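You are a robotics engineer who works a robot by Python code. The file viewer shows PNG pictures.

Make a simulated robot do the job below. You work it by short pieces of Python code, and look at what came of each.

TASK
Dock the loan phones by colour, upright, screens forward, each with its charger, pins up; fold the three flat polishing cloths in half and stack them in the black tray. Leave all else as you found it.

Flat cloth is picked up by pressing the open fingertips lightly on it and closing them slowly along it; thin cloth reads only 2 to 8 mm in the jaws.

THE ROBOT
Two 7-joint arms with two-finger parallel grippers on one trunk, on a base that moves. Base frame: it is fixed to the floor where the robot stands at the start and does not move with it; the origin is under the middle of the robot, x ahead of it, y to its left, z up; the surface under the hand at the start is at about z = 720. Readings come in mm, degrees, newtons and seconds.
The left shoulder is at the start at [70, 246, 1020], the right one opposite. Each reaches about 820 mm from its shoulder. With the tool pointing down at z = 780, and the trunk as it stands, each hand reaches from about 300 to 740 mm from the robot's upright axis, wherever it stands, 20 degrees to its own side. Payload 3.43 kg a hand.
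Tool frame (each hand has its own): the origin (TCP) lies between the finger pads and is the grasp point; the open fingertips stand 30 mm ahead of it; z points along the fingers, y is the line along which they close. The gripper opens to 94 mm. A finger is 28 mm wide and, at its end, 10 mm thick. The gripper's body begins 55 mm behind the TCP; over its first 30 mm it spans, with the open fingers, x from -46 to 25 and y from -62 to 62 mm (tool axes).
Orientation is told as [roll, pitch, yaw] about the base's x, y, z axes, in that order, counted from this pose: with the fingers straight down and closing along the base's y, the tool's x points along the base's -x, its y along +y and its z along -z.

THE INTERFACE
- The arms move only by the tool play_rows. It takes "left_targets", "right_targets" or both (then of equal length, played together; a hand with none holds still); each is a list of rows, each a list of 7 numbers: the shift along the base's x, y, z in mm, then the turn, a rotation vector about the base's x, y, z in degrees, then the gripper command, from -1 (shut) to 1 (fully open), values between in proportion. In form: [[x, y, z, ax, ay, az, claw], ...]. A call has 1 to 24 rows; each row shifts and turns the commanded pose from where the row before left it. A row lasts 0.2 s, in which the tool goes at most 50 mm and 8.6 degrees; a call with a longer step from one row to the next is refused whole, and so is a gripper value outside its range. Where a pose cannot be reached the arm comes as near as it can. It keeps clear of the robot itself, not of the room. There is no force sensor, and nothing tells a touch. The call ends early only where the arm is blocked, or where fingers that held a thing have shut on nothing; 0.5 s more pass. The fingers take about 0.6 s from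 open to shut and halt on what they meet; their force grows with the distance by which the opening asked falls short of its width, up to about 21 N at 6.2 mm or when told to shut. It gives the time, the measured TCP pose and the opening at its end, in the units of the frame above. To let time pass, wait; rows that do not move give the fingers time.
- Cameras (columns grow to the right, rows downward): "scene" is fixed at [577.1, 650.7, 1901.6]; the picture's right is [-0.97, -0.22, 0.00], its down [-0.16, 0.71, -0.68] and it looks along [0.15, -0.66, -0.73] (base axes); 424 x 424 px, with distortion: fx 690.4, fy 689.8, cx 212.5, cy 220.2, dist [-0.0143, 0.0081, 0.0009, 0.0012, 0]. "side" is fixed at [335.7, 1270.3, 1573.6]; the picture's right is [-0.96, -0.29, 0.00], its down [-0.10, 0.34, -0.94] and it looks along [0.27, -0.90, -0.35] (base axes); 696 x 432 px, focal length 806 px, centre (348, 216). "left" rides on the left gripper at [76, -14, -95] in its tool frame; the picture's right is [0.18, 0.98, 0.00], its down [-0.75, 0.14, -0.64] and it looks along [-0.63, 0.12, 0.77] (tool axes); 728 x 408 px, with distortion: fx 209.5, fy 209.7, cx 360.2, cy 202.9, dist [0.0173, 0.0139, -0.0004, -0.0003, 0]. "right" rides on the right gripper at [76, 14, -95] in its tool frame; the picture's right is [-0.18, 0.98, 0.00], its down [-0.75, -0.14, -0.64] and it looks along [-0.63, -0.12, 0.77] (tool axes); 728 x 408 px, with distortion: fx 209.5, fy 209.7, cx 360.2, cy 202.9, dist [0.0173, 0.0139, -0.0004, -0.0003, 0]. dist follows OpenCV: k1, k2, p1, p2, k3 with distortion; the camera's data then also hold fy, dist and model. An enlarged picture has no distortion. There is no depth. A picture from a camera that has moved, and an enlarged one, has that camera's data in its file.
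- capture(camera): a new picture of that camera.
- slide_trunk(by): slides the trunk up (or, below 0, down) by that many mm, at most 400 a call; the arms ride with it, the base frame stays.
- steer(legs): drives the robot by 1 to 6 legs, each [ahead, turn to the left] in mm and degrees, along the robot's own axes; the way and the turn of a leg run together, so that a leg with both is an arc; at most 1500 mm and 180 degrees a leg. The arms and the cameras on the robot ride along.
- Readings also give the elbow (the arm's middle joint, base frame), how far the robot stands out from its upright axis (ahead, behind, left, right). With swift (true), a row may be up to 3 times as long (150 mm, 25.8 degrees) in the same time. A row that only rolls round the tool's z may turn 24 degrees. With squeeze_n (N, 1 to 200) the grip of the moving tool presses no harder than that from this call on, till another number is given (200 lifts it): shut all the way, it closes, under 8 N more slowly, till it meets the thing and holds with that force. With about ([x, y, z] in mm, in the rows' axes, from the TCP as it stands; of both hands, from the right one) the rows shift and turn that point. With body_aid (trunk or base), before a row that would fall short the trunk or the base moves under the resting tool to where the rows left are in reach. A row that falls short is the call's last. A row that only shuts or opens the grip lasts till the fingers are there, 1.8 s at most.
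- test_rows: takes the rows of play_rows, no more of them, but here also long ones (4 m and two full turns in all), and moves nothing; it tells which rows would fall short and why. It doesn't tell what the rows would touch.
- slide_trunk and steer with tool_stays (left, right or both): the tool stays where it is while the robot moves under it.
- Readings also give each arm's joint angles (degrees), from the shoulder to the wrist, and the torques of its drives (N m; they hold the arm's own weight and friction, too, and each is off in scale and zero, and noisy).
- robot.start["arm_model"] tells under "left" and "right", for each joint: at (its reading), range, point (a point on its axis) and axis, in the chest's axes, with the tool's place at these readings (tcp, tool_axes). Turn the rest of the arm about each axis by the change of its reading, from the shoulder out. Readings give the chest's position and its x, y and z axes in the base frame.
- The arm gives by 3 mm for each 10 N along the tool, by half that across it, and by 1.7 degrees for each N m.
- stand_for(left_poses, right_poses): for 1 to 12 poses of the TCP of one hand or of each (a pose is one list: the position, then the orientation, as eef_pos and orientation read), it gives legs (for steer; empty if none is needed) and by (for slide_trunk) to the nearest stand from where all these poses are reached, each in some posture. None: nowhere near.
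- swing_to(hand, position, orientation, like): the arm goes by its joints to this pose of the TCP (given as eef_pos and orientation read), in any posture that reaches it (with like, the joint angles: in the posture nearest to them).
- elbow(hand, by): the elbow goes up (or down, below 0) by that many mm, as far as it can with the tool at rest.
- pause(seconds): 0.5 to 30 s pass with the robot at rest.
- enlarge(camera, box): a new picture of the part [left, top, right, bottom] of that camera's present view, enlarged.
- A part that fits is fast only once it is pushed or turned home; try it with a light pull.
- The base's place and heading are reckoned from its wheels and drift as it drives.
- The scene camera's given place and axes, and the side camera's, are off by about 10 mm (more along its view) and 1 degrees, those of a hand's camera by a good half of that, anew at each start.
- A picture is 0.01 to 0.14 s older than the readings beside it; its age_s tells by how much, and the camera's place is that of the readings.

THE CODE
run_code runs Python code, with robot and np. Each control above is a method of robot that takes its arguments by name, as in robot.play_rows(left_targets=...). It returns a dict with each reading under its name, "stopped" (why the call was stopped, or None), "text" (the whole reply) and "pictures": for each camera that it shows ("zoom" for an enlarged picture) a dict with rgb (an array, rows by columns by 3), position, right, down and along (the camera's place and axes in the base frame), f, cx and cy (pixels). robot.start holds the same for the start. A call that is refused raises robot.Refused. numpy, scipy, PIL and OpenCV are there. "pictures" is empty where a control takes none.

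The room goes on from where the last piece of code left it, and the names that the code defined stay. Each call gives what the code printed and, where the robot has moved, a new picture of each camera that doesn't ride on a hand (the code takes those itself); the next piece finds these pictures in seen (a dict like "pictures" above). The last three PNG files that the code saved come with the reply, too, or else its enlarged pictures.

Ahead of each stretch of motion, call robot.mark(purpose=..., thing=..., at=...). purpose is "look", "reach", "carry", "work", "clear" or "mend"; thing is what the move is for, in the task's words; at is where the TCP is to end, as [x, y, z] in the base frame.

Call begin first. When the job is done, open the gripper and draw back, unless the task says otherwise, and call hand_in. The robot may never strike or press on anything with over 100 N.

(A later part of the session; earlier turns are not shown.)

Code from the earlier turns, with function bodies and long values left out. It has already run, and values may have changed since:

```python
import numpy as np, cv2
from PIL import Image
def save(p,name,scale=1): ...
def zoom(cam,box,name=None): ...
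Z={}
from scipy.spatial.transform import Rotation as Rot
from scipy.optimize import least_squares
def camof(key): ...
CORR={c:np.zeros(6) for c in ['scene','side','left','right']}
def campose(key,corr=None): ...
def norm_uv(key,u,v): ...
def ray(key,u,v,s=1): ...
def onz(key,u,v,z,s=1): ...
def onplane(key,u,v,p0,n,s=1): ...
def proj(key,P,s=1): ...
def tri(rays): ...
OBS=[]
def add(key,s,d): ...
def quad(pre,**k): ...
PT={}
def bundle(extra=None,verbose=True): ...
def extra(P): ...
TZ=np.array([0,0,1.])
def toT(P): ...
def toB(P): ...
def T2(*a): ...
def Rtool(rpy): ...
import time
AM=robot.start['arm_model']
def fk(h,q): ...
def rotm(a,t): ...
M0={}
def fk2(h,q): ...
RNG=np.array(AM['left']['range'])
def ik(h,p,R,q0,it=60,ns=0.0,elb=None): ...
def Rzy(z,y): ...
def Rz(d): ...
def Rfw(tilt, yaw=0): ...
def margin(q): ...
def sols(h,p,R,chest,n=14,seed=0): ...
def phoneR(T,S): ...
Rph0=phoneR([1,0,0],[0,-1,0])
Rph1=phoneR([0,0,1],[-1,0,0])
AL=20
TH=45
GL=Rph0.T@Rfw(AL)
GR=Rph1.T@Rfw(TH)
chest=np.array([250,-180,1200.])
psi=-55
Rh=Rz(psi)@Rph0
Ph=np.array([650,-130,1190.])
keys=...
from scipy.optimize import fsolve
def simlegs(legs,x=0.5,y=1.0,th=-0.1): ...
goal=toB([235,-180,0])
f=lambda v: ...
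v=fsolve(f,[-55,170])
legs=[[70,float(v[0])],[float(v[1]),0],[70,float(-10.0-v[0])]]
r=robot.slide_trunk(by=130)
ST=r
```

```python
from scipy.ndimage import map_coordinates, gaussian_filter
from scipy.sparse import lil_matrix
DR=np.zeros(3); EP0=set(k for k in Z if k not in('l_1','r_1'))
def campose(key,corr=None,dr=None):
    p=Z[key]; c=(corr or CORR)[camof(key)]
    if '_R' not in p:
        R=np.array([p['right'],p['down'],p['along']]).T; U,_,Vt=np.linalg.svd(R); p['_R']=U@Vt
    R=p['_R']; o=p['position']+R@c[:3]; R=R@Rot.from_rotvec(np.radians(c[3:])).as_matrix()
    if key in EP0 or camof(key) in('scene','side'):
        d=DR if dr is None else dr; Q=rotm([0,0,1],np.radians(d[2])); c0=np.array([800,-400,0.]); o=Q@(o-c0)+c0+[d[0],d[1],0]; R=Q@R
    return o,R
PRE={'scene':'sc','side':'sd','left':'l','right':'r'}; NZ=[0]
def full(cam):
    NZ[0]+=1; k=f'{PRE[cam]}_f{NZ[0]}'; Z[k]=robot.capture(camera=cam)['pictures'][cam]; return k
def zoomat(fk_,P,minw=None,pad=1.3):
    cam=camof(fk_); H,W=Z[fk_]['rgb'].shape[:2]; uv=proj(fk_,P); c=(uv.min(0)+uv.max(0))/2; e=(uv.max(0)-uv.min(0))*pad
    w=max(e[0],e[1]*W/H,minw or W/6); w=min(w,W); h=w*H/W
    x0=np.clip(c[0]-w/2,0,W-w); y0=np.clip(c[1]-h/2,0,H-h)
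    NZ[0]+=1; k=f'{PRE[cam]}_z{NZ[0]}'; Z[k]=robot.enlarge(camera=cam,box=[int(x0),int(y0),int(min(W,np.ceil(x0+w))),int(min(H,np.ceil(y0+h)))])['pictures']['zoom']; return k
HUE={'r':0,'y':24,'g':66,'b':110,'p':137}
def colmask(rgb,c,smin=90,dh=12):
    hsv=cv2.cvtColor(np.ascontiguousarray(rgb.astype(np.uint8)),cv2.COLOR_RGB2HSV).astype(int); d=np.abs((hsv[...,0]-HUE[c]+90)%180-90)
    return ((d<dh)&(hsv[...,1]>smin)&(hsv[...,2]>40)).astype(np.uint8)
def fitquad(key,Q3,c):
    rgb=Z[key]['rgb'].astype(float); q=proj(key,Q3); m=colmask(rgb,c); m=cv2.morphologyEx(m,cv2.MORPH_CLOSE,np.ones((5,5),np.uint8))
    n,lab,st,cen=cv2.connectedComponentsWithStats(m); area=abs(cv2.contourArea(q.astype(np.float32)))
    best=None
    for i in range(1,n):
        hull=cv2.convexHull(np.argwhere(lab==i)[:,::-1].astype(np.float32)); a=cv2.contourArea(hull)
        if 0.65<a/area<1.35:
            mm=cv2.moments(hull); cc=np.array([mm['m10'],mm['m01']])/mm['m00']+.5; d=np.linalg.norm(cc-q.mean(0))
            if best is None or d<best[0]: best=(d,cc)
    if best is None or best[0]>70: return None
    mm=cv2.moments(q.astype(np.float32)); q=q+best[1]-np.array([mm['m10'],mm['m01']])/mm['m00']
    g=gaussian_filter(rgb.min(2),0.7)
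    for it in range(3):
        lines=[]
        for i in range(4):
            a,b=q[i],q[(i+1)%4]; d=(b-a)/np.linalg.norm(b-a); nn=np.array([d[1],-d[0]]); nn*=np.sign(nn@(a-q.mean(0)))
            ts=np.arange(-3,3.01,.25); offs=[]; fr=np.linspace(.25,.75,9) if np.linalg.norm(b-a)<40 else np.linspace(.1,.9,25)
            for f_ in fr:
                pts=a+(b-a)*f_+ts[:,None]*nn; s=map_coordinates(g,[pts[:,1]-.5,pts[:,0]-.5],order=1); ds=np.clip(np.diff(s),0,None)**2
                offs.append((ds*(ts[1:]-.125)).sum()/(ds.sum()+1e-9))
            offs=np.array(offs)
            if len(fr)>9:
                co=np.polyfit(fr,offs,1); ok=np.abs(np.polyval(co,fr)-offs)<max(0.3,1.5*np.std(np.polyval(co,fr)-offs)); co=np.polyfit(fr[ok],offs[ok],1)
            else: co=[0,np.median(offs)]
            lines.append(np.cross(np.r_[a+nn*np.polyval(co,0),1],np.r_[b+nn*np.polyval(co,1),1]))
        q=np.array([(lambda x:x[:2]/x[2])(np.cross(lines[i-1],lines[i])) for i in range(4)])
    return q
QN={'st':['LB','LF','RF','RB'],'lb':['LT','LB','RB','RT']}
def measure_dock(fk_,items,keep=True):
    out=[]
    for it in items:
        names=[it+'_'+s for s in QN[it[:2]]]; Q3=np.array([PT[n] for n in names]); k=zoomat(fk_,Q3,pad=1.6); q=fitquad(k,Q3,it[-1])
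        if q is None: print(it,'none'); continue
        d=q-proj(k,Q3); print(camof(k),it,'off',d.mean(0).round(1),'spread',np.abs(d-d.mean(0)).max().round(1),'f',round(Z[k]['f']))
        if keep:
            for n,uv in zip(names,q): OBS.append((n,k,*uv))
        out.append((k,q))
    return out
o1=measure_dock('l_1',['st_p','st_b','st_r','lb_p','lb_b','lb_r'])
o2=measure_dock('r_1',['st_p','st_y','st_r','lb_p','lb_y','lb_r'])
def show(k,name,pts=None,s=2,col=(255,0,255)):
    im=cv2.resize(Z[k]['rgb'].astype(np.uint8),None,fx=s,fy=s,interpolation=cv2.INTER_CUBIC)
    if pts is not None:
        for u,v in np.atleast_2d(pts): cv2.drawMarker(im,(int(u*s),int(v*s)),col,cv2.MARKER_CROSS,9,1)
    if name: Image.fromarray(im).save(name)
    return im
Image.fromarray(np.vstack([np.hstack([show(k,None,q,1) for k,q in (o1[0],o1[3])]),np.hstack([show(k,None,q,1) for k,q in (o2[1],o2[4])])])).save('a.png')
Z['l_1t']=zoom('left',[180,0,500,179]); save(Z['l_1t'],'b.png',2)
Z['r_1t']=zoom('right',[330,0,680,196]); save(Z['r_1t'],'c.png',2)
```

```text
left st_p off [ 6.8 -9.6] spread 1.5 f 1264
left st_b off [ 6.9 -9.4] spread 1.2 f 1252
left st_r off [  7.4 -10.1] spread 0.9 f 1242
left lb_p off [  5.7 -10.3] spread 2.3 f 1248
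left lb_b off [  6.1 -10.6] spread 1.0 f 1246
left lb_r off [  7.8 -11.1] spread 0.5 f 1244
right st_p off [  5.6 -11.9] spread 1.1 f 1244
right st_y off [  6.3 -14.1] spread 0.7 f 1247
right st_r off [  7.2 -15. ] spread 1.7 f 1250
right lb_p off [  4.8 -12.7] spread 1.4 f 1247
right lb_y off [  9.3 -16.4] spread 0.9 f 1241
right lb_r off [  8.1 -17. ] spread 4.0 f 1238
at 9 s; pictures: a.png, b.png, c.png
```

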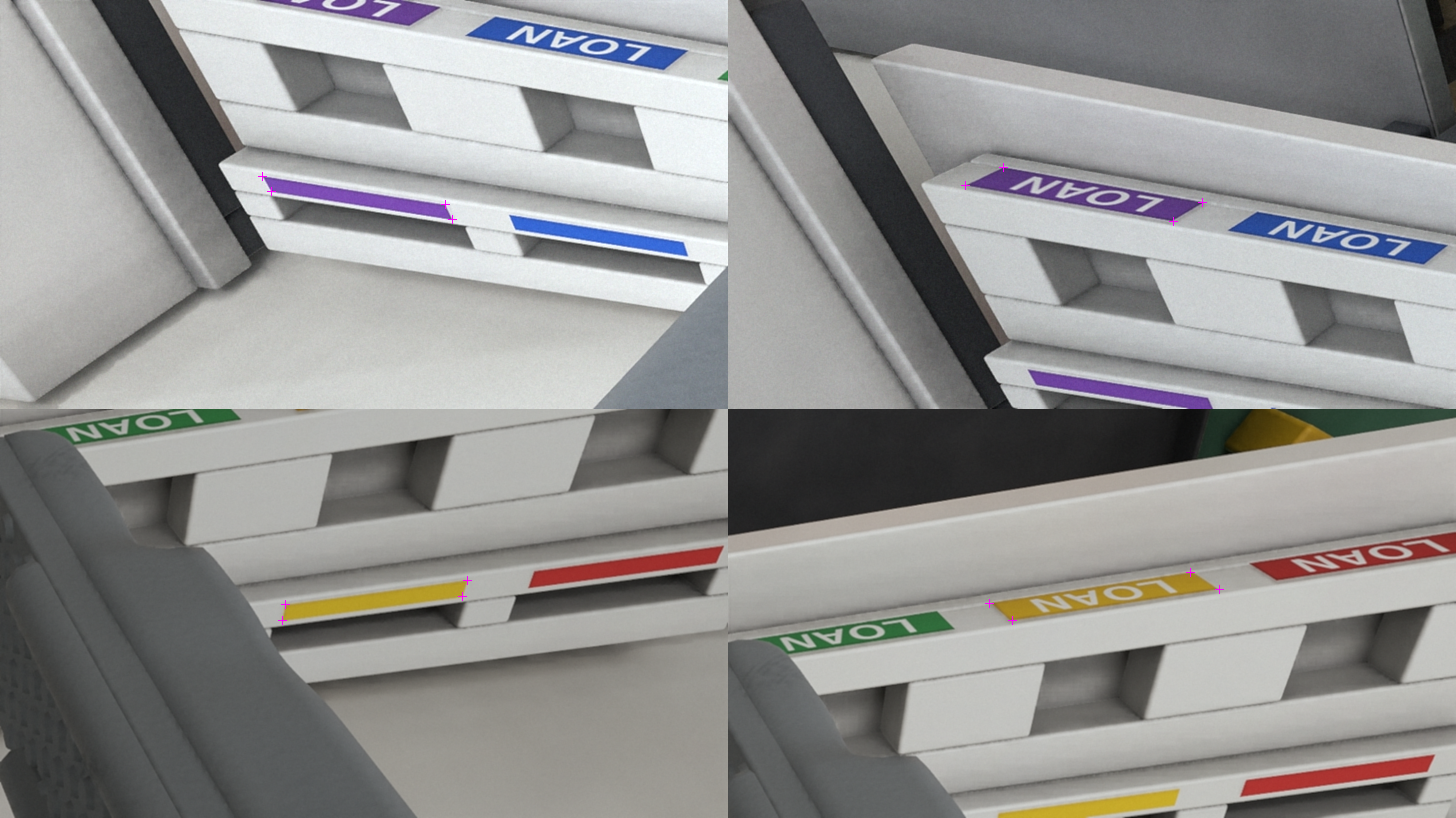

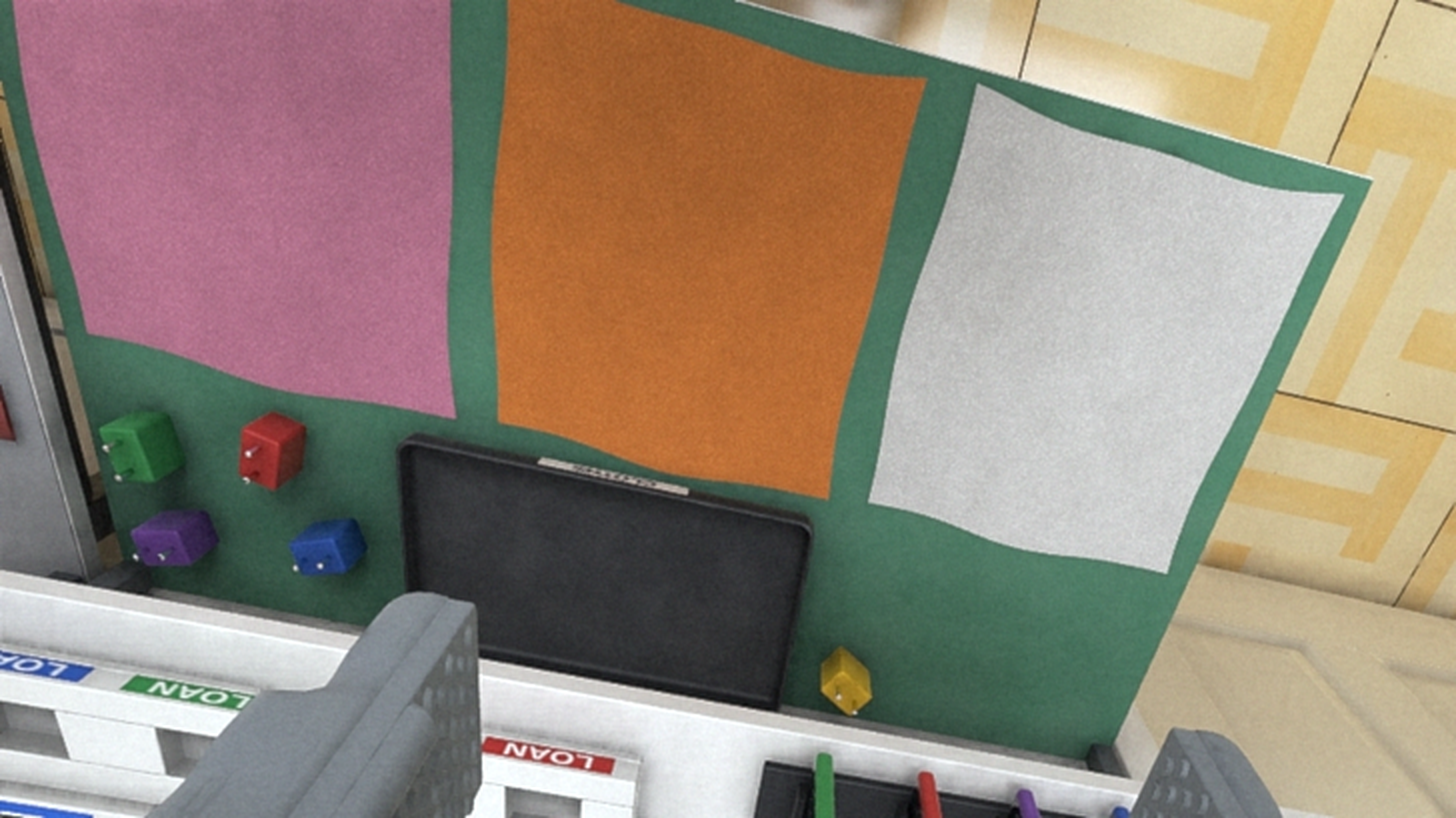

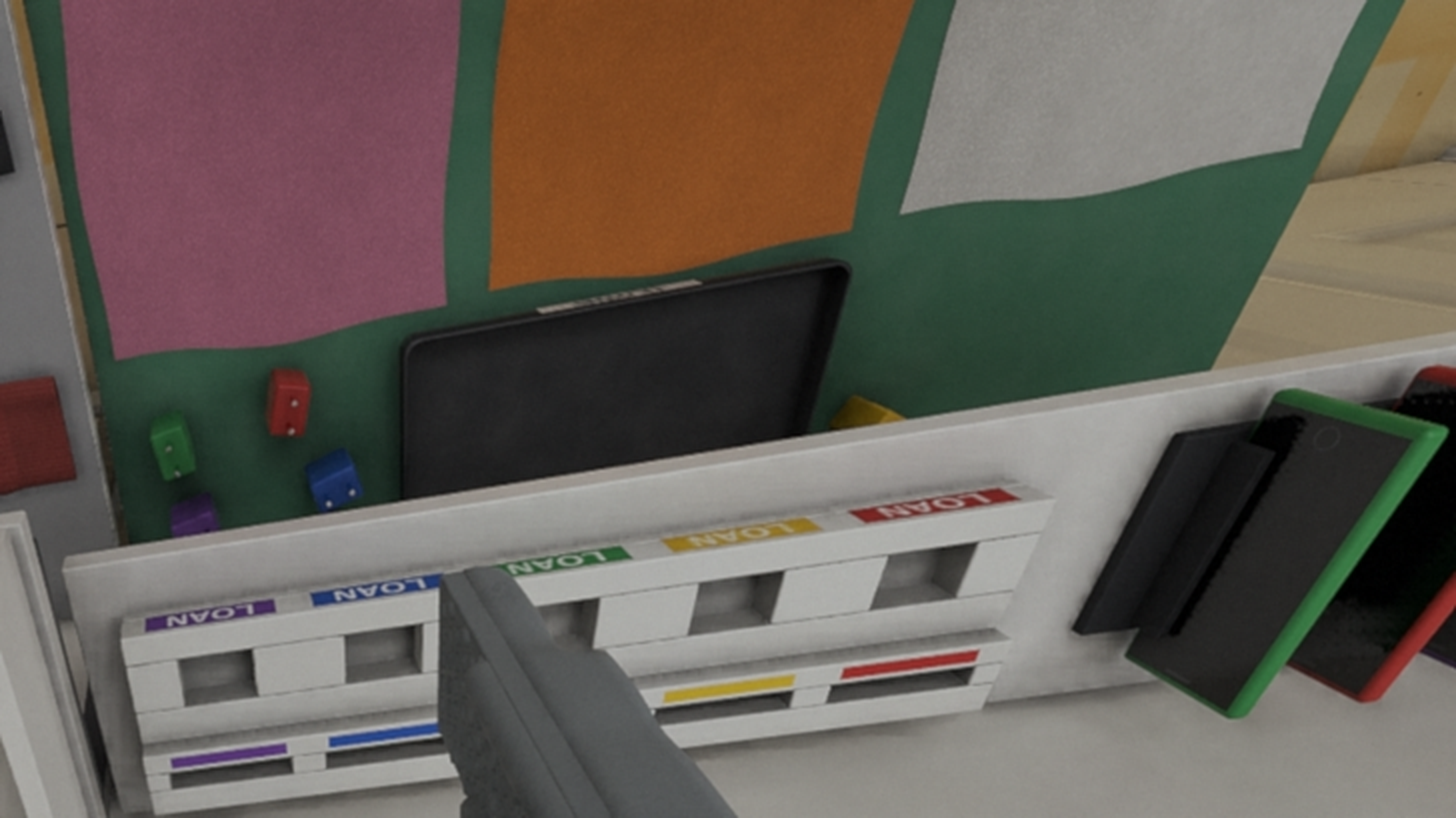

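```python
add('l_1t',2,dict(cl_p_FL=(455,418),cl_p_FR=(86,333),cl_o_FR=(498,421),cl_o_FL=(829,499),cl_o_NL=(927,78),cl_w_NR=(976,84),cl_w_NL=(1344,194),cl_w_FL=(1168,573),cl_w_FR=(869,501),
  pin_b1=(321,566),pin_b2=(296,569),pin_p1=(162,556),pin_p2=(135,557),pin_r1=(246,480),pin_r2=(249,454),pin_g1=(118,477),pin_g2=(106,448),pin_y1=(854,712),pin_y2=(839,696)))
add('r_1t',2,dict(cl_p_FL=(446,305),cl_p_FR=(114,360),cl_o_FR=(489,290),cl_o_FL=(853,230),cl_w_FR=(900,214),cl_w_FL=(1302,147),pin_b1=(352,493),pin_b2=(329,505),pin_r1=(288,431),pin_r2=(294,404),pin_g1=(177,473),pin_g2=(169,446)))
add('sd_y',2,dict(pin_y1=(553,188),pin_y2=(691,151)))
for c in 'rygbp':
    for s_,k in (('st_','scene'),('st_','side')): pass
def bundle(extra=None,verbose=True):
    from collections import Counter
    cnt=Counter(o[0] for o in OBS); names=[n for n in cnt if cnt[n]>=2]
    obs=[o for o in OBS if cnt[o[0]]>=2]
    X0=np.array([PT[m] if m in PT else tri([ray(k,u,v) for n,k,u,v in obs if n==m])[0] for m in names])
    cams=list(CORR); idx=np.array([names.index(o[0]) for o in obs]); keys=sorted(set(o[1] for o in obs))
    nuv=np.array([norm_uv(k,u,v) for n,k,u,v in obs]); ki=np.array([keys.index(o[1]) for o in obs]); fs=np.array([Z[o[1]]['f'] for o in obs])
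    vid=lambda k:(camof(k),tuple(np.round(Z[k]['position'],1)))
    views=sorted(set(vid(k) for k in keys)); rep=[[k for k in keys if vid(k)==v][0] for v in views]; vi=np.array([views.index(vid(k)) for k in keys])[ki]
    hand=np.array([v[0] in('left','right') for v in views]); nv=len(views)
    sig={'scene':[6,6,10,.6,.6,.6],'side':[6,6,10,.6,.6,.6],'left':[3,3,4,.35,.35,.35],'right':[3,3,4,.35,.35,.35]}
    n0=27+6*nv
    def res(x):
        corr={c:x[6*i:6*i+6] for i,c in enumerate(cams)}; dr=x[24:27]; H=x[27:n0].reshape(-1,6); X=x[n0:].reshape(-1,3)
        os=[];Rs=[]
        for j,k in enumerate(rep):
            c=camof(k); o,R=campose(k,{c:corr[c]+H[j]*hand[j]},dr); os.append(o);Rs.append(R)
        os=np.array(os)[vi];Rs=np.array(Rs)[vi]
        q=np.einsum('ni,nij->nj',X[idx]-os,Rs); e=(q[:,:2]/q[:,2:]-nuv)
        sg=np.sqrt((0.6/fs)**2+(0.2/q[:,2])**2)
        r=[(e/sg[:,None]).ravel()]+[corr[c]/np.array(sig[c]) for c in cams]+[(H/np.array([.5,.5,.5,.08,.08,.08])).ravel(),dr/[10,10,1]]
        if extra: r.append(np.array(extra(dict(zip(names,X)),corr)))
        return np.concatenate(r)
    x=np.r_[np.concatenate([CORR[c] for c in cams]),DR,np.zeros(6*nv),X0.ravel()]
    for it in range(5):
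        r0=res(x); J=np.zeros((len(r0),len(x)))
        for j in range(len(x)):
            x2=x.copy();x2[j]+=1e-3;J[:,j]=(res(x2)-r0)/1e-3
        w=np.ones(len(r0)) if it<2 else (1+(r0/2)**2)**-.5
        x-=np.linalg.lstsq(J*w[:,None],r0*w,rcond=None)[0]
    for i,c in enumerate(cams): CORR[c]=x[6*i:6*i+6].copy()
    DR[:]=x[24:27]; PT.update(dict(zip(names,x[n0:].reshape(-1,3))))
    r=res(x)[:2*len(obs)].reshape(-1,2); C=np.sqrt(np.diag(np.linalg.inv(J.T@J)))
    if verbose:
        print('rms',np.sqrt((r**2).mean()).round(2),'drift',np.round(DR,2).tolist(),'sd of a dock point',C[n0:].reshape(-1,3)[names.index('st_y_LB')])
        for i,c in enumerate(cams): print(c,np.round(CORR[c],2).tolist(),'+-',np.round(C[6*i:6*i+6],2).tolist())
        for o,e in zip(obs,r):
            if np.linalg.norm(e)>3.5: print('bad',o[0],o[1],e)
    return views,x[27:n0].reshape(-1,6)
def extra(P,corr):
    r=[]
    for pre,sg in(('cl_',0.6),('st_',0.2),('pk_',0.4),('pin_',0.4)):
        zs=np.array([v[2] for n,v in P.items() if n.startswith(pre)]); r+=list((zs-zs.mean())/sg)
    return r
t0=time.time(); vv,HH=bundle(extra); print(time.time()-t0)
for n in ['st_r_LB','st_r_RB','st_p_LB','st_p_RB','lb_r_LT','lb_p_RT','pk_y_LB','pk_y_LF','pk_y_RB','pk_y_RF','tb_NL','tb_NR','cl_o_FL','cl_o_NR']+[k for k in sorted(PT) if k[:3] in('pin',)]: print(n,toT(PT[n]))
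Z['l_fing']=zoom('left',[110,100,600,375]); save(Z['l_fing'],'a.png',2)
Z['r_fing']=zoom('right',[130,100,620,375]); save(Z['r_fing'],'b.png',2)
```

```text
rms 0.49 drift [-3.36, 2.94, 0.13] sd of a dock point [2.5 2.3 2.9]
scene [-3.4, -4.67, 11.35, 0.02, 0.06, 0.23] +- [2.9, 2.37, 3.94, 0.06, 0.12, 0.14]
side [7.56, 3.25, 0.87, -0.56, 0.18, -0.19] +- [3.85, 2.6, 5.75, 0.05, 0.15, 0.11]
left [-0.45, -0.24, 3.75, -0.29, 0.01, 0.07] +- [2.08, 1.98, 2.47, 0.11, 0.13, 0.13]
right [1.54, 0.64, -6.03, 0.0, -0.3, -0.23] +- [2.36, 2.14, 2.65, 0.12, 0.13, 0.14]
0.5089068412780762
st_r_LB [ 927.9 -162.2 1090.1]
st_r_RB [ 928.  -224.1 1090.1]
st_p_LB [ 928.9 -499.1 1090.2]
st_p_RB [ 929.2 -561.  1090.1]
lb_r_LT [ 854.2 -160.1 1074.7]
lb_p_RT [ 855.3 -563.1 1074.7]
pk_y_LB [ 898.2 -257.9 1077.4]
pk_y_LF [ 870.7 -257.5 1077.5]
pk_y_RB [ 898.1 -296.2 1077.5]
pk_y_RF [ 870.7 -296.4 1077.5]
tb_NL [540.5 245.5 716.8]
tb_NR [ 542.7 -600.3  716.6]
cl_o_FL [804.5 -53.8 718.3]
cl_o_NR [ 548.5 -298.3  718. ]
pin_b1 [ 908.7 -416.9  784.4]
pin_b2 [ 914.4 -435.4  784.4]
pin_g1 [ 873.5 -548.2  784.3]
pin_g2 [ 854.6 -551.2  784.4]
pin_p1 [ 926.1 -530.8  784.4]
pin_p2 [ 930.4 -549.9  784.3]
pin_r1 [ 856.9 -461.1  784.3]
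pin_r2 [ 838.2 -456.2  784.4]
pin_y1 [944.3  -1.8 784.1]
pin_y2 [933.9 -17.7 784.4]
at 9 s; pictures: a.png, b.png
```

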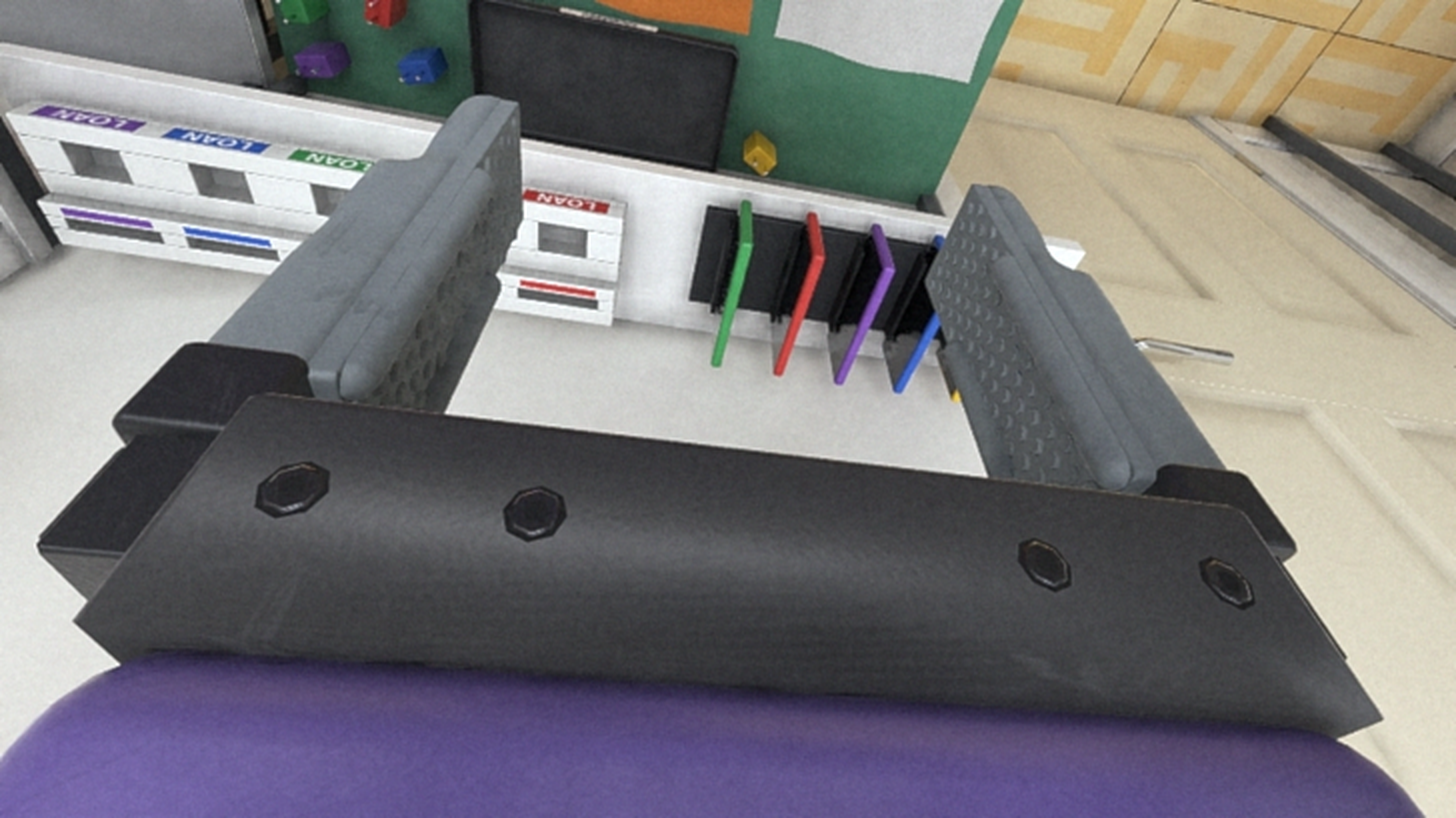

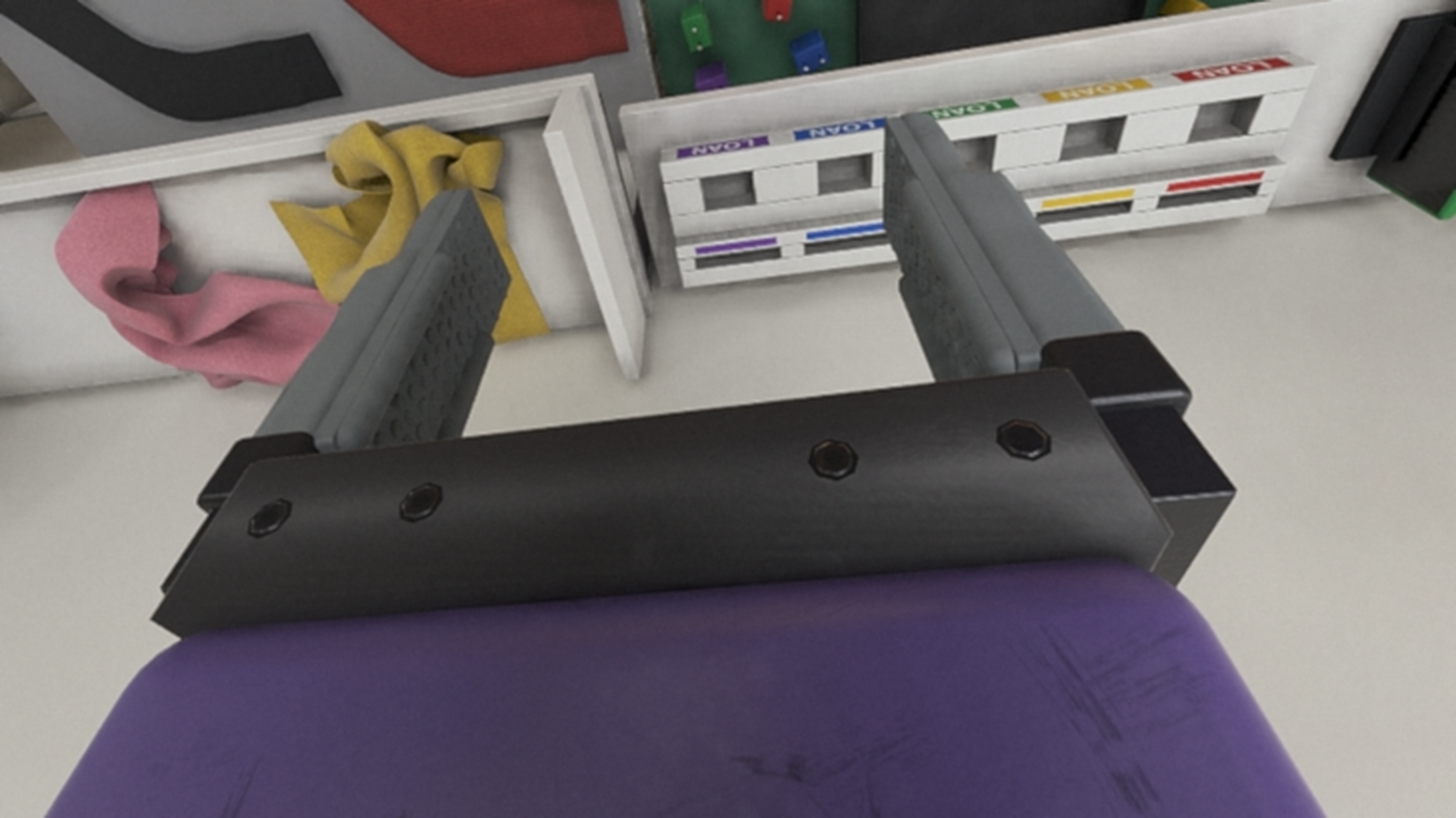

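```python
def intool(key,st,h):
    p=np.array(st[h+'_eef_pos']); R=Rtool(st[h+'_orientation']); o,Rc=campose(key,{camof(key):np.zeros(6)},np.zeros(3)); return (o-p)@R, R.T@Rc
for k,st,h in (('l_0',robot.start,'left'),('l_1',ST,'left'),('r_0',robot.start,'right'),('r_1',ST,'right')):
    o,R=intool(k,st,h); print(k,o,np.round(R.T,4).tolist())
for h in ('left','right'):
    for st in (robot.start,ST):
        p,R,_,_=fk2(h,st[h+'_joint angles']); print(h,np.array(st['chest position'])+p@np.array(st['chest axes']),st[h+'_eef_pos'])
```

```text
l_0 [ 75.9 -14.  -93.2] [[0.1862, 0.9825, 0.002], [-0.7529, 0.1439, -0.6423], [-0.6313, 0.1181, 0.7665]]
l_1 [ 75.8 -14.  -93.4] [[0.1858, 0.9826, 0.0014], [-0.7534, 0.1434, -0.6418], [-0.6308, 0.1182, 0.7669]]
r_0 [ 77.4  13.7 -95.7] [[-0.1827, 0.9832, 0.0008], [-0.7537, -0.1395, -0.6422], [-0.6313, -0.1179, 0.7666]]
r_1 [ 77.3  13.8 -95.9] [[-0.1825, 0.9832, 0.0004], [-0.7538, -0.1397, -0.642], [-0.6312, -0.1175, 0.7667]]
left [ 416.6   76.6 1279.6] [416.9, 76.4, 1279.4]
left [ 620.2 -208.4 1409. ] [620.4, -208.2, 1409.1]
right [ 492.9 -360.4 1256.7] [492.8, -360.9, 1256.6]
right [ 627.8 -652.6 1386.7] [628.0, -652.6, 1386.5]
at 9 s; pictures: none, as the robot has not moved
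```

```python
CT={}
for h,ks in (('left',(('l_0',robot.start),('l_1',ST))),('right',(('r_0',robot.start),('r_1',ST)))):
    a=[intool(k,st,h) for k,st in ks]; CT[h]=((a[0][0]+a[1][0])/2,Rot.from_matrix([a[0][1],a[1][1]]).mean().as_matrix())
def toolray(h,xy,c):
    o,R=CT[h]; o=o+R@c[:3]; d=R@Rot.from_rotvec(np.radians(c[3:])).as_matrix()@np.array([xy[0],xy[1],1.]); return o,d
GF={'left':[norm_uv('l_fing',u/2,v/2) for u,v in [(292,489),(534,513),(1045,564),(1227,582),(74,621),(1383,718),(517,101),(972,185),(522,218),(925,283)]],
    'right':[norm_uv('r_fing',u/2,v/2) for u,v in [(269,517),(421,501),(833,459),(1024,440),(151,619),(1173,533),(471,189),(886,117),(510,277),(885,222)]]}
def gfeat(corr):
    out={}
    for h in GF:
        P=[]
        for i,xy in enumerate(GF[h]):
            o,d=toolray(h,xy,corr[h])
            if i<6: P.append(o+d*((25.5 if i<4 else 25)-o[0])/d[0])
            else: P.append(o+d*((-47 if i%2==0 else 47)-o[1])/d[1])
        out[h]=np.array(P)
    return out
g=gfeat(CORR); print(np.hstack([g['left'],g['right']]))
extra0=extra
def extra(P,corr):
    r=extra0(P,corr); g=gfeat(corr); m=np.array([1,-1,1])
    r+=list(((g['left']-g['right'])[:6,1:]/0.15).ravel())+list(((g['left']-g['right'])[6:,[0,2]]/0.7).ravel())
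    for h in g:
        a=g[h]
        for i,j in ((0,3),(1,2),(4,5)): r+=list((a[i]-a[j]*m)[1:]/0.15)
        for i,j in ((6,7),(8,9)): r+=list((a[i]-a[j]*m)[[0,2]]/0.7)
        r+=[(a[6:,0].mean())/0.7,(a[6:,2].mean()-29.5)/1.0]
    return r
vv,HH=bundle(extra); g=gfeat(CORR); print(np.hstack([g['left'],g['right']]))
for n in ['st_r_LB','st_r_RB','st_p_LB','st_p_RB','lb_r_LT','lb_p_RT','pk_y_LB','pk_y_LF','pk_y_RB','pk_y_RF','tb_NL','tb_NR','cl_o_FL','cl_o_NR']: print(n,toT(PT[n]))
```

```text
[[ 25.5 -40.4 -62.   25.5 -43.7 -61.1]
 [ 25.5 -22.  -62.   25.5 -24.9 -61.1]
 [ 25.5  22.8 -61.9  25.5  20.3 -61.3]
 [ 25.5  41.1 -61.9  25.5  38.8 -61.4]
 [ 25.  -48.3 -72.4  25.  -51.5 -71.8]
 [ 25.   49.  -72.4  25.   46.9 -71.9]
 [ 19.2 -47.   26.3  19.3 -47.   26.4]
 [ 16.8  47.   29.8  16.8  47.   32.5]
 [ -7.2 -47.   26.5  -5.7 -47.   25.7]
 [-10.3  47.   29.8 -10.3  47.   32. ]]
rms 0.49 drift [-3.75, 2.17, 0.13] sd of a dock point [0.9 0.6 1.1]
scene [-5.33, -3.76, 11.66, 0.02, -0.05, 0.2] +- [1.65, 1.17, 1.73, 0.05, 0.08, 0.09]
side [6.48, 4.65, 0.95, -0.55, 0.07, -0.17] +- [2.13, 1.4, 2.8, 0.05, 0.08, 0.08]
left [-0.57, 1.54, 6.65, -0.35, 0.08, 0.04] +- [0.1, 0.49, 0.53, 0.1, 0.06, 0.05]
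right [3.09, 2.62, -2.4, -0.07, -0.23, -0.32] +- [0.13, 0.49, 0.54, 0.1, 0.06, 0.05]
[[ 25.5 -38.1 -62.9  25.5 -38.2 -62.8]
 [ 25.5 -21.  -62.8  25.5 -20.9 -62.7]
 [ 25.5  20.9 -62.8  25.5  20.9 -62.8]
 [ 25.5  38.1 -62.8  25.5  38.1 -62.9]
 [ 25.  -45.5 -72.6  25.  -45.4 -72.6]
 [ 25.   45.5 -72.6  25.   45.6 -72.6]
 [ 14.8 -47.   29.7  14.  -47.   29.7]
 [ 14.2  47.   29.5  14.5  47.   30. ]
 [-12.2 -47.   29.9 -11.4 -47.   29. ]
 [-12.6  47.   29.4 -11.6  47.   29.2]]
st_r_LB [ 931.6 -160.8 1089.3]
st_r_RB [ 931.8 -222.7 1089.2]
st_p_LB [ 933.1 -497.7 1089.3]
st_p_RB [ 933.5 -559.5 1089.2]
lb_r_LT [ 857.9 -158.9 1073.7]
lb_p_RT [ 859.7 -561.7 1073.7]
pk_y_LB [ 902.1 -256.6 1076.5]
pk_y_LF [ 874.6 -256.2 1076.5]
pk_y_RB [ 902.  -294.9 1076.6]
pk_y_RF [ 874.6 -295.1 1076.6]
tb_NL [543.9 246.5 715.4]
tb_NR [ 547.5 -599.3  715.3]
cl_o_FL [808.4 -52.4 717.2]
cl_o_NR [ 552.7 -297.4  716.9]
at 9 s; pictures: none, as the robot has not moved
```

```python
A=np.radians(-9.84)
TU=np.array([np.cos(A),np.sin(A),0]); TV=np.array([-np.sin(A),np.cos(A),0]); RT=np.array([TU,TV,TZ]).T
for n,a,b in [('y',(683,931),(688,459)),('b',(811,731),(831,383)),('p',(936,550),(962,313)),('r',(1051,377),(1087,250)),('g',(1157,212),(1203,189)),('lens',(173,945),(226,600)),('baseFL',(574,1240),(566,781)),('baseBL',(128,1087),(167,707)),('wallF',(590,1099),(597,663)),('wallB',(183,962),(235,598))]:
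    print(n,T2(('sc_rack2',*a,3),('sd_rack',*b,2)))
Z['l_rack']=zoom('left',[330,158,460,238]); Z['r_rack1']=zoom('right',[570,65,728,180])
# rounded box silhouette
from scipy.spatial import ConvexHull
SPH=(lambda n:(lambda i:np.c_[np.cos(i*2.39996)*np.sqrt(1-(1-2*(i+.5)/n)**2),np.sin(i*2.39996)*np.sqrt(1-(1-2*(i+.5)/n)**2),1-2*(i+.5)/n])(np.arange(n)))(60)
def rbox(c,R,dims,rad):
    s=np.array([[a,b,c_] for a in(-1,1) for b in(-1,1) for c_ in(-1,1)])*(np.array(dims)/2-rad)
    return (s[:,None]+SPH[None]*rad).reshape(-1,3)@R.T+c
def outline(key,Pt):
    uv=proj(key,toB(Pt)); return uv[ConvexHull(uv).vertices]
def draw(k,polys,name=None,s=2,col=(255,0,255)):
    im=show(k,None,None,s)
    for p in polys: cv2.polylines(im,[np.round((p*s-.5)*8).astype(np.int32)],True,col,1,cv2.LINE_AA,3)
    if name: Image.fromarray(im).save(name)
    return im
def fitbox(keys,c,c0,R0,dims,rad,free='pr',smin=90,dh=12,iters=5,verbose=True,rng0=6,prior=None,skip=None):
    # edge fit of a coloured rounded box; edges where the colour ends
    x=np.zeros(9); dims=np.array(dims,float)
    mk=lambda x:(c0+x[:3],Rot.from_rotvec(np.radians(x[3:6])).as_matrix()@R0,dims+x[6:9])
    sig={}
    for k in keys:
        rgb=Z[k]['rgb'].astype(np.float32); rgb=cv2.GaussianBlur(rgb,(0,0),0.8); sig[k]=(rgb/(rgb.sum(2,keepdims=True)+60),colmask(Z[k]['rgb'],c,smin,dh))
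    pr=np.array([10]*3+[5 if 'r' in free else .01]*3+[5 if 'd' in free else .01]*3) if prior is None else np.array(prior,float)
    for it in range(iters):
        data=[]
        for k in keys:
            cc,R,d=mk(x); P=rbox(cc,R,d,rad); uv=proj(k,toB(P)); hv=ConvexHull(uv).vertices; ch,m=sig[k]; H,W=m.shape
            mmpx=np.linalg.norm(toB(cc)-campose(k)[0])/Z[k]['f']; rng=max(3,(rng0 if it==0 else rng0/2 if it==1 else 1.2)/mmpx); ts=np.arange(-rng,rng+.01,.5)
            for i,j in zip(hv,np.roll(hv,-1)):
                a,b=uv[i],uv[j]; L=np.linalg.norm(b-a)
                if L*mmpx<4 or L<6: continue
                nn=np.array([b[1]-a[1],a[0]-b[0]])/L; nn*=np.sign(nn@(a-uv.mean(0)))
                for f_ in np.linspace(.05,.95,int(min(30,max(3,L/6)))):
                    p=a+(b-a)*f_; pts=p+ts[:,None]*nn
                    if pts.min()<2 or pts[:,0].max()>W-3 or pts[:,1].max()>H-3: continue
                    if skip is not None and skip(k,p): continue
                    mm=map_coordinates(m.astype(float),[pts[:,1]-.5,pts[:,0]-.5],order=1)>.5
                    if mm[-2:].any() or not mm.any(): continue
                    e=np.nonzero(mm)[0].max()
                    s=np.array([map_coordinates(ch[...,q],[pts[:,1]-.5,pts[:,0]-.5],order=1) for q in range(3)]).T; ds=(np.diff(s,axis=0)**2).sum(1); ds[:max(0,e-4)]=0; ds[e+5:]=0
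                    data.append((k,i,j,p+nn*((ds*(ts[1:]-.25)).sum()/(ds.sum()+1e-12)),nn,mmpx))
        if len(data)<8: print('too few edges'); return None
        grp={k:[d for d in data if d[0]==k] for k in keys}; grp={k:[np.array([d[q] for d in g]) for q in range(1,6)] for k,g in grp.items() if g}
        def res(x):
            cc,R,d=mk(x); P=toB(rbox(cc,R,d,rad)); r=[]
            for k,(I,Jx,Pp,N,mm) in grp.items():
                uv=proj(k,P); a,b=uv[I],uv[Jx]; dd=b-a; n2=np.c_[dd[:,1],-dd[:,0]]/np.linalg.norm(dd,axis=1)[:,None]; n2*=np.sign((n2*N).sum(1))[:,None]
                r.append(((Pp-a)*n2).sum(1)*mm/0.3)
            return np.concatenate(r+[x/pr])
        x=least_squares(res,x,loss='cauchy',f_scale=4 if it==0 else 1.0).x
    r=res(x)[:-9]*.3
    if verbose: print(c,'centre',mk(x)[0],'turn',x[3:6].round(2).tolist(),'dims',mk(x)[2],'n',{k:len(g[0]) for k,g in grp.items()},'med res',np.median(np.abs(r)).round(2))
    return mk(x)
PHD=[130,8.5,64]; PH={}
for c,v in zip('ybprg',[163,108,53,-2,-57]):
    PH[c]=fitbox(['sc_rack2','sd_rack','l_rack','r_rack1'],c,np.array([899,v,1086.]),Rph0,PHD,2.5,free='prd',rng0=5)
for k,n,s in (('l_rack','a.png',2),('sd_rack','b.png',2),('sc_rack2','c.png',3)):
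    draw(k,[outline(k,rbox(*PH[c],2.5)) for c in PH if PH[c] is not None],n,s)
```

```text
y (array([ 835.9,  161.6, 1116. ]), array([0.8, 0.8]))
b (array([ 835.8,  106.4, 1116.5]), array([0.2, 0.2]))
p (array([ 834.5,   53.4, 1117.5]), array([0.3, 0.3]))
r (array([ 834.3,   -1.7, 1117. ]), array([0., 0.]))
g (array([ 834.8,  -57.1, 1116.7]), array([0.3, 0.3]))
lens (array([ 949.5,  169.3, 1069.4]), array([0., 0.]))
baseFL (array([ 848. ,  194.3, 1054.5]), array([0.2, 0.2]))
baseBL (array([ 947.9,  194.1, 1053.6]), array([0.1, 0.1]))
wallF (array([ 852.6,  174.6, 1073. ]), array([0.1, 0.1]))
wallB (array([ 943.5,  174.4, 1072.4]), array([0.1, 0.1]))
y centre [ 898.1  164.5 1086.9] turn [0.26, -0.0, 0.26] dims [131.2  10.2  63.9] n {'sc_rack2': 65, 'sd_rack': 78, 'l_rack': 4, 'r_rack1': 2} med res 0.1
b centre [ 898.   109.1 1086.8] turn [0.42, 0.26, 0.27] dims [131.1   9.1  64. ] n {'sc_rack2': 56, 'sd_rack': 59, 'l_rack': 25, 'r_rack1': 20} med res 0.15
p centre [ 898.    53.8 1086.9] turn [-0.53, 0.1, -0.03] dims [130.8   9.8  63.9] n {'sc_rack2': 53, 'sd_rack': 59, 'l_rack': 48, 'r_rack1': 57} med res 0.17
r centre [ 897.9   -1.1 1087.1] turn [0.25, 0.03, 0.13] dims [131.   10.2  63.4] n {'sc_rack2': 58, 'sd_rack': 58, 'l_rack': 49, 'r_rack1': 74} med res 0.17
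g centre [ 898.2  -55.9 1087. ] turn [-0.93, -0.02, -0.19] dims [131.6   7.9  63.8] n {'sc_rack2': 53, 'sd_rack': 57, 'l_rack': 45, 'r_rack1': 70} med res 0.19
at 9 s; pictures: a.png, b.png, c.png
```

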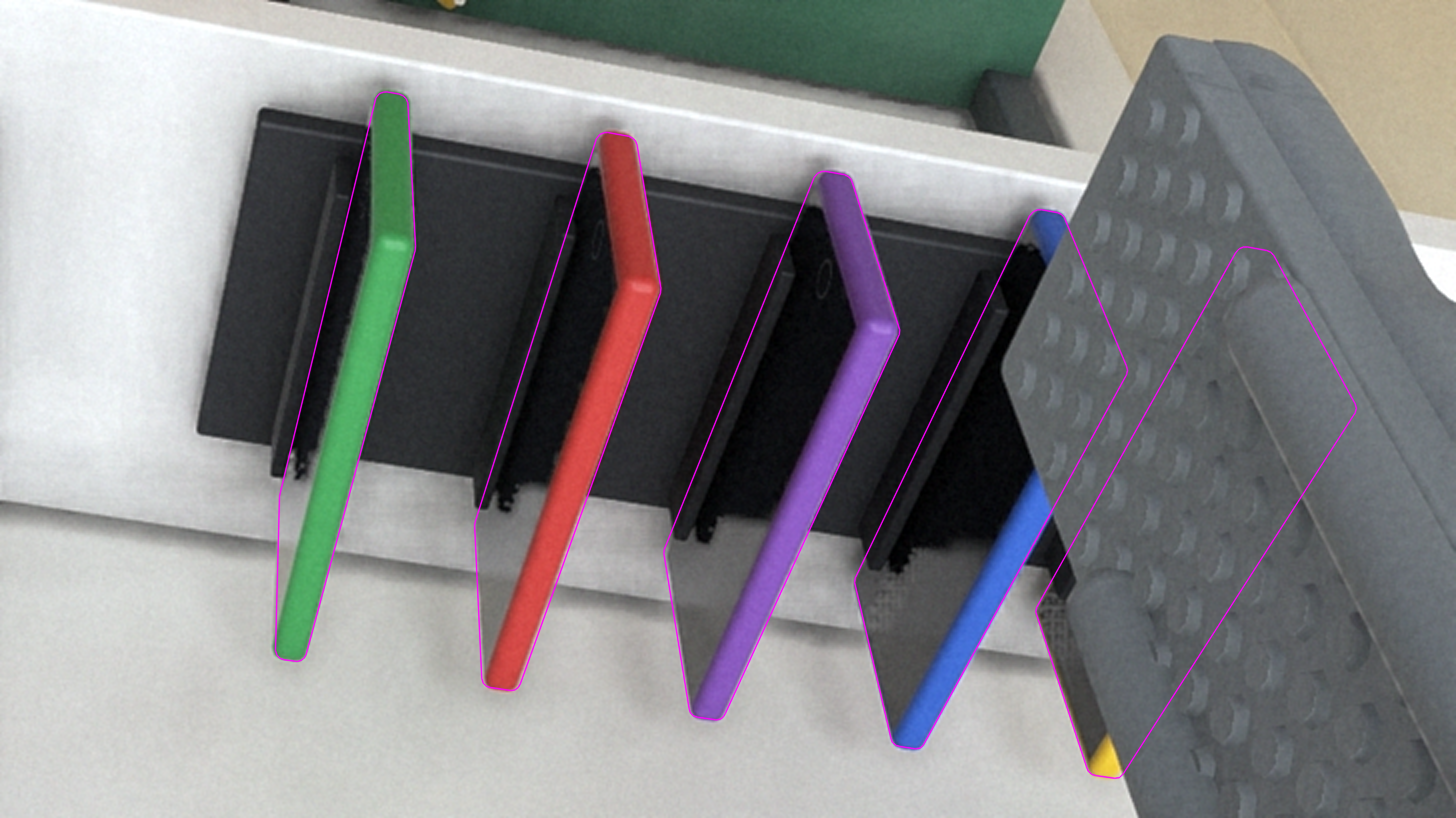

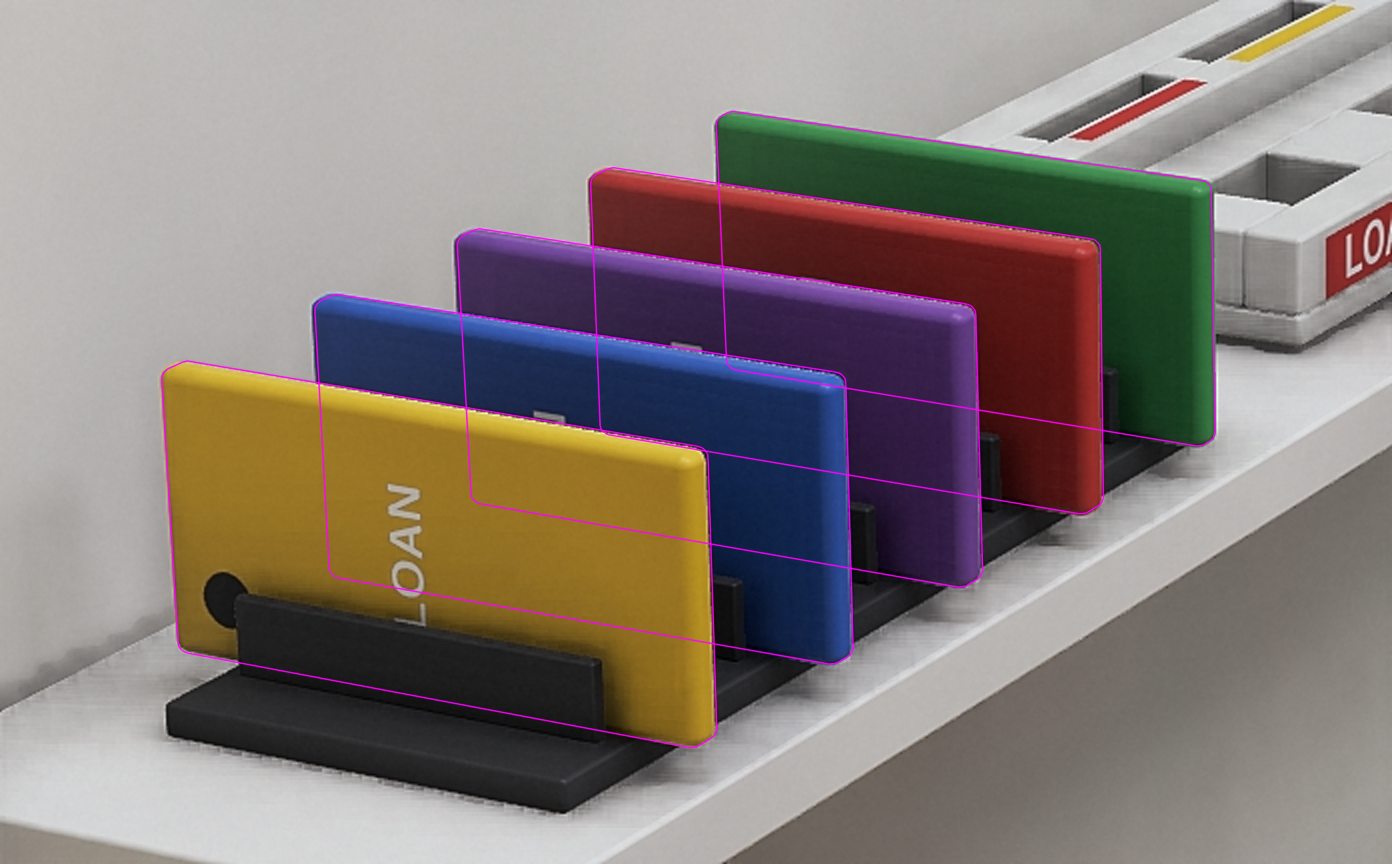

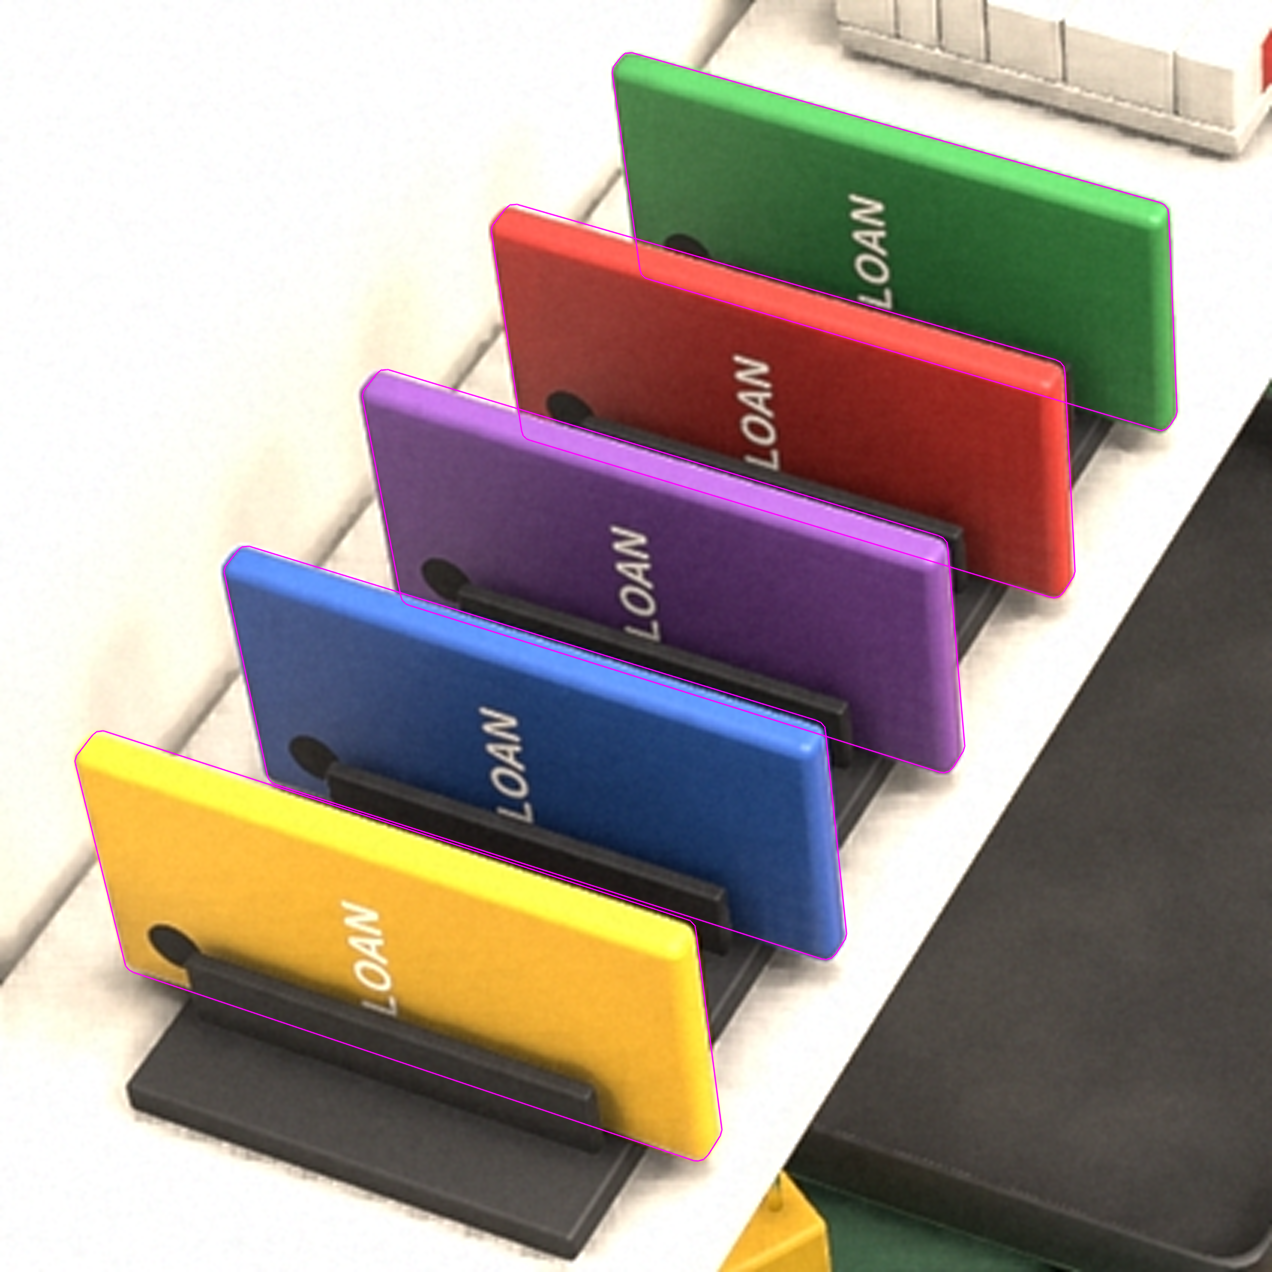

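```python
for uv in [(517,101),(497,99),(470,98),(450,115),(425,155),(372,163),(335,210),(300,255),(210,345),(190,343),(113,418)]:
    o,d=toolray('left',norm_uv('l_fing',uv[0]/2,uv[1]/2),CORR['left']); print(uv,o+d*(14-o[0])/d[0])
ztop=np.mean([v[2] for n,v in PT.items() if n.startswith('st_')]); zpk=np.mean([v[2] for n,v in PT.items() if n.startswith('pk_')]); print(ztop,zpk)
for c in 'rygbp':
    print(c,toT(np.mean([PT[f'st_{c}_{s}'] for s in QN['st']],0)),toT(np.mean([v for n,v in PT.items() if n.startswith('pk_'+c)],0)))
for n,k,p in [('rLB','sc_d1',(241,680)),('rLF','sc_d1',(320,707)),('rRB','sc_d1',(484,357)),('rRF','sc_d1',(562,379)),('pLB','sc_d2',(365,356)),('pLF','sc_d2',(435,376)),('pRB','sc_d2',(544,120)),('pRF','sc_d2',(615,136))]:
    print(n,toT(onz(k,*p,ztop,3)))
print('pocket floor',toT(onplane('sc_d1',770,716,PT['pk_r_RB'],TV,3)))
k1=zoomat('l_1',[PT['st_r_LB'],PT['st_r_RB']]); save(Z[k1],'a.png',2)
k2=zoomat('r_1',[PT['st_p_LB'],PT['st_p_RB']]); save(Z[k2],'b.png',2)
```

```text
(517, 101) [ 14.  -47.5  31.4]
(497, 99) [ 14.  -51.1  30.7]
(470, 98) [ 14.  -55.7  29.1]
(450, 115) [ 14.  -56.6  20.8]
(425, 155) [ 14.  -55.3   5.6]
(372, 163) [ 14.  -61.5   0.6]
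(335, 210) [ 14.  -60.6 -13.1]
(300, 255) [ 14.  -59.9 -23.7]
(210, 345) [ 14.  -60.6 -40.4]
(190, 343) [ 14.  -62.5 -40.4]
(113, 418) [ 14.  -62.9 -50.7]
1089.2750465400975 1076.5402303459832
r [ 927.5 -196.  1089.2] [ 882.4 -201.6 1076.6]
y [ 927.6 -280.1 1089.3] [ 887.1 -279.7 1076.6]
g [ 927.7 -364.4 1089.3] [ 887.1 -364.  1076.5]
b [ 927.6 -448.7 1089.3] [ 887.2 -448.2 1076.5]
p [ 927.6 -532.8 1089.3] [ 887.1 -532.4 1076.5]
rLB [ 944.4 -161.5 1089.3]
rLF [ 933.7 -160.5 1089.3]
rRB [ 944.3 -228.7 1089.3]
rRF [ 933.8 -228.3 1089.3]
pLB [ 944.5 -498.3 1089.3]
pLF [ 933.8 -497.3 1089.3]
pRB [ 944.2 -564.8 1089.3]
pRF [ 933.5 -564.6 1089.3]
pocket floor [ 901.1 -214.8 1057.8]
at 9 s; pictures: a.png, b.png
```

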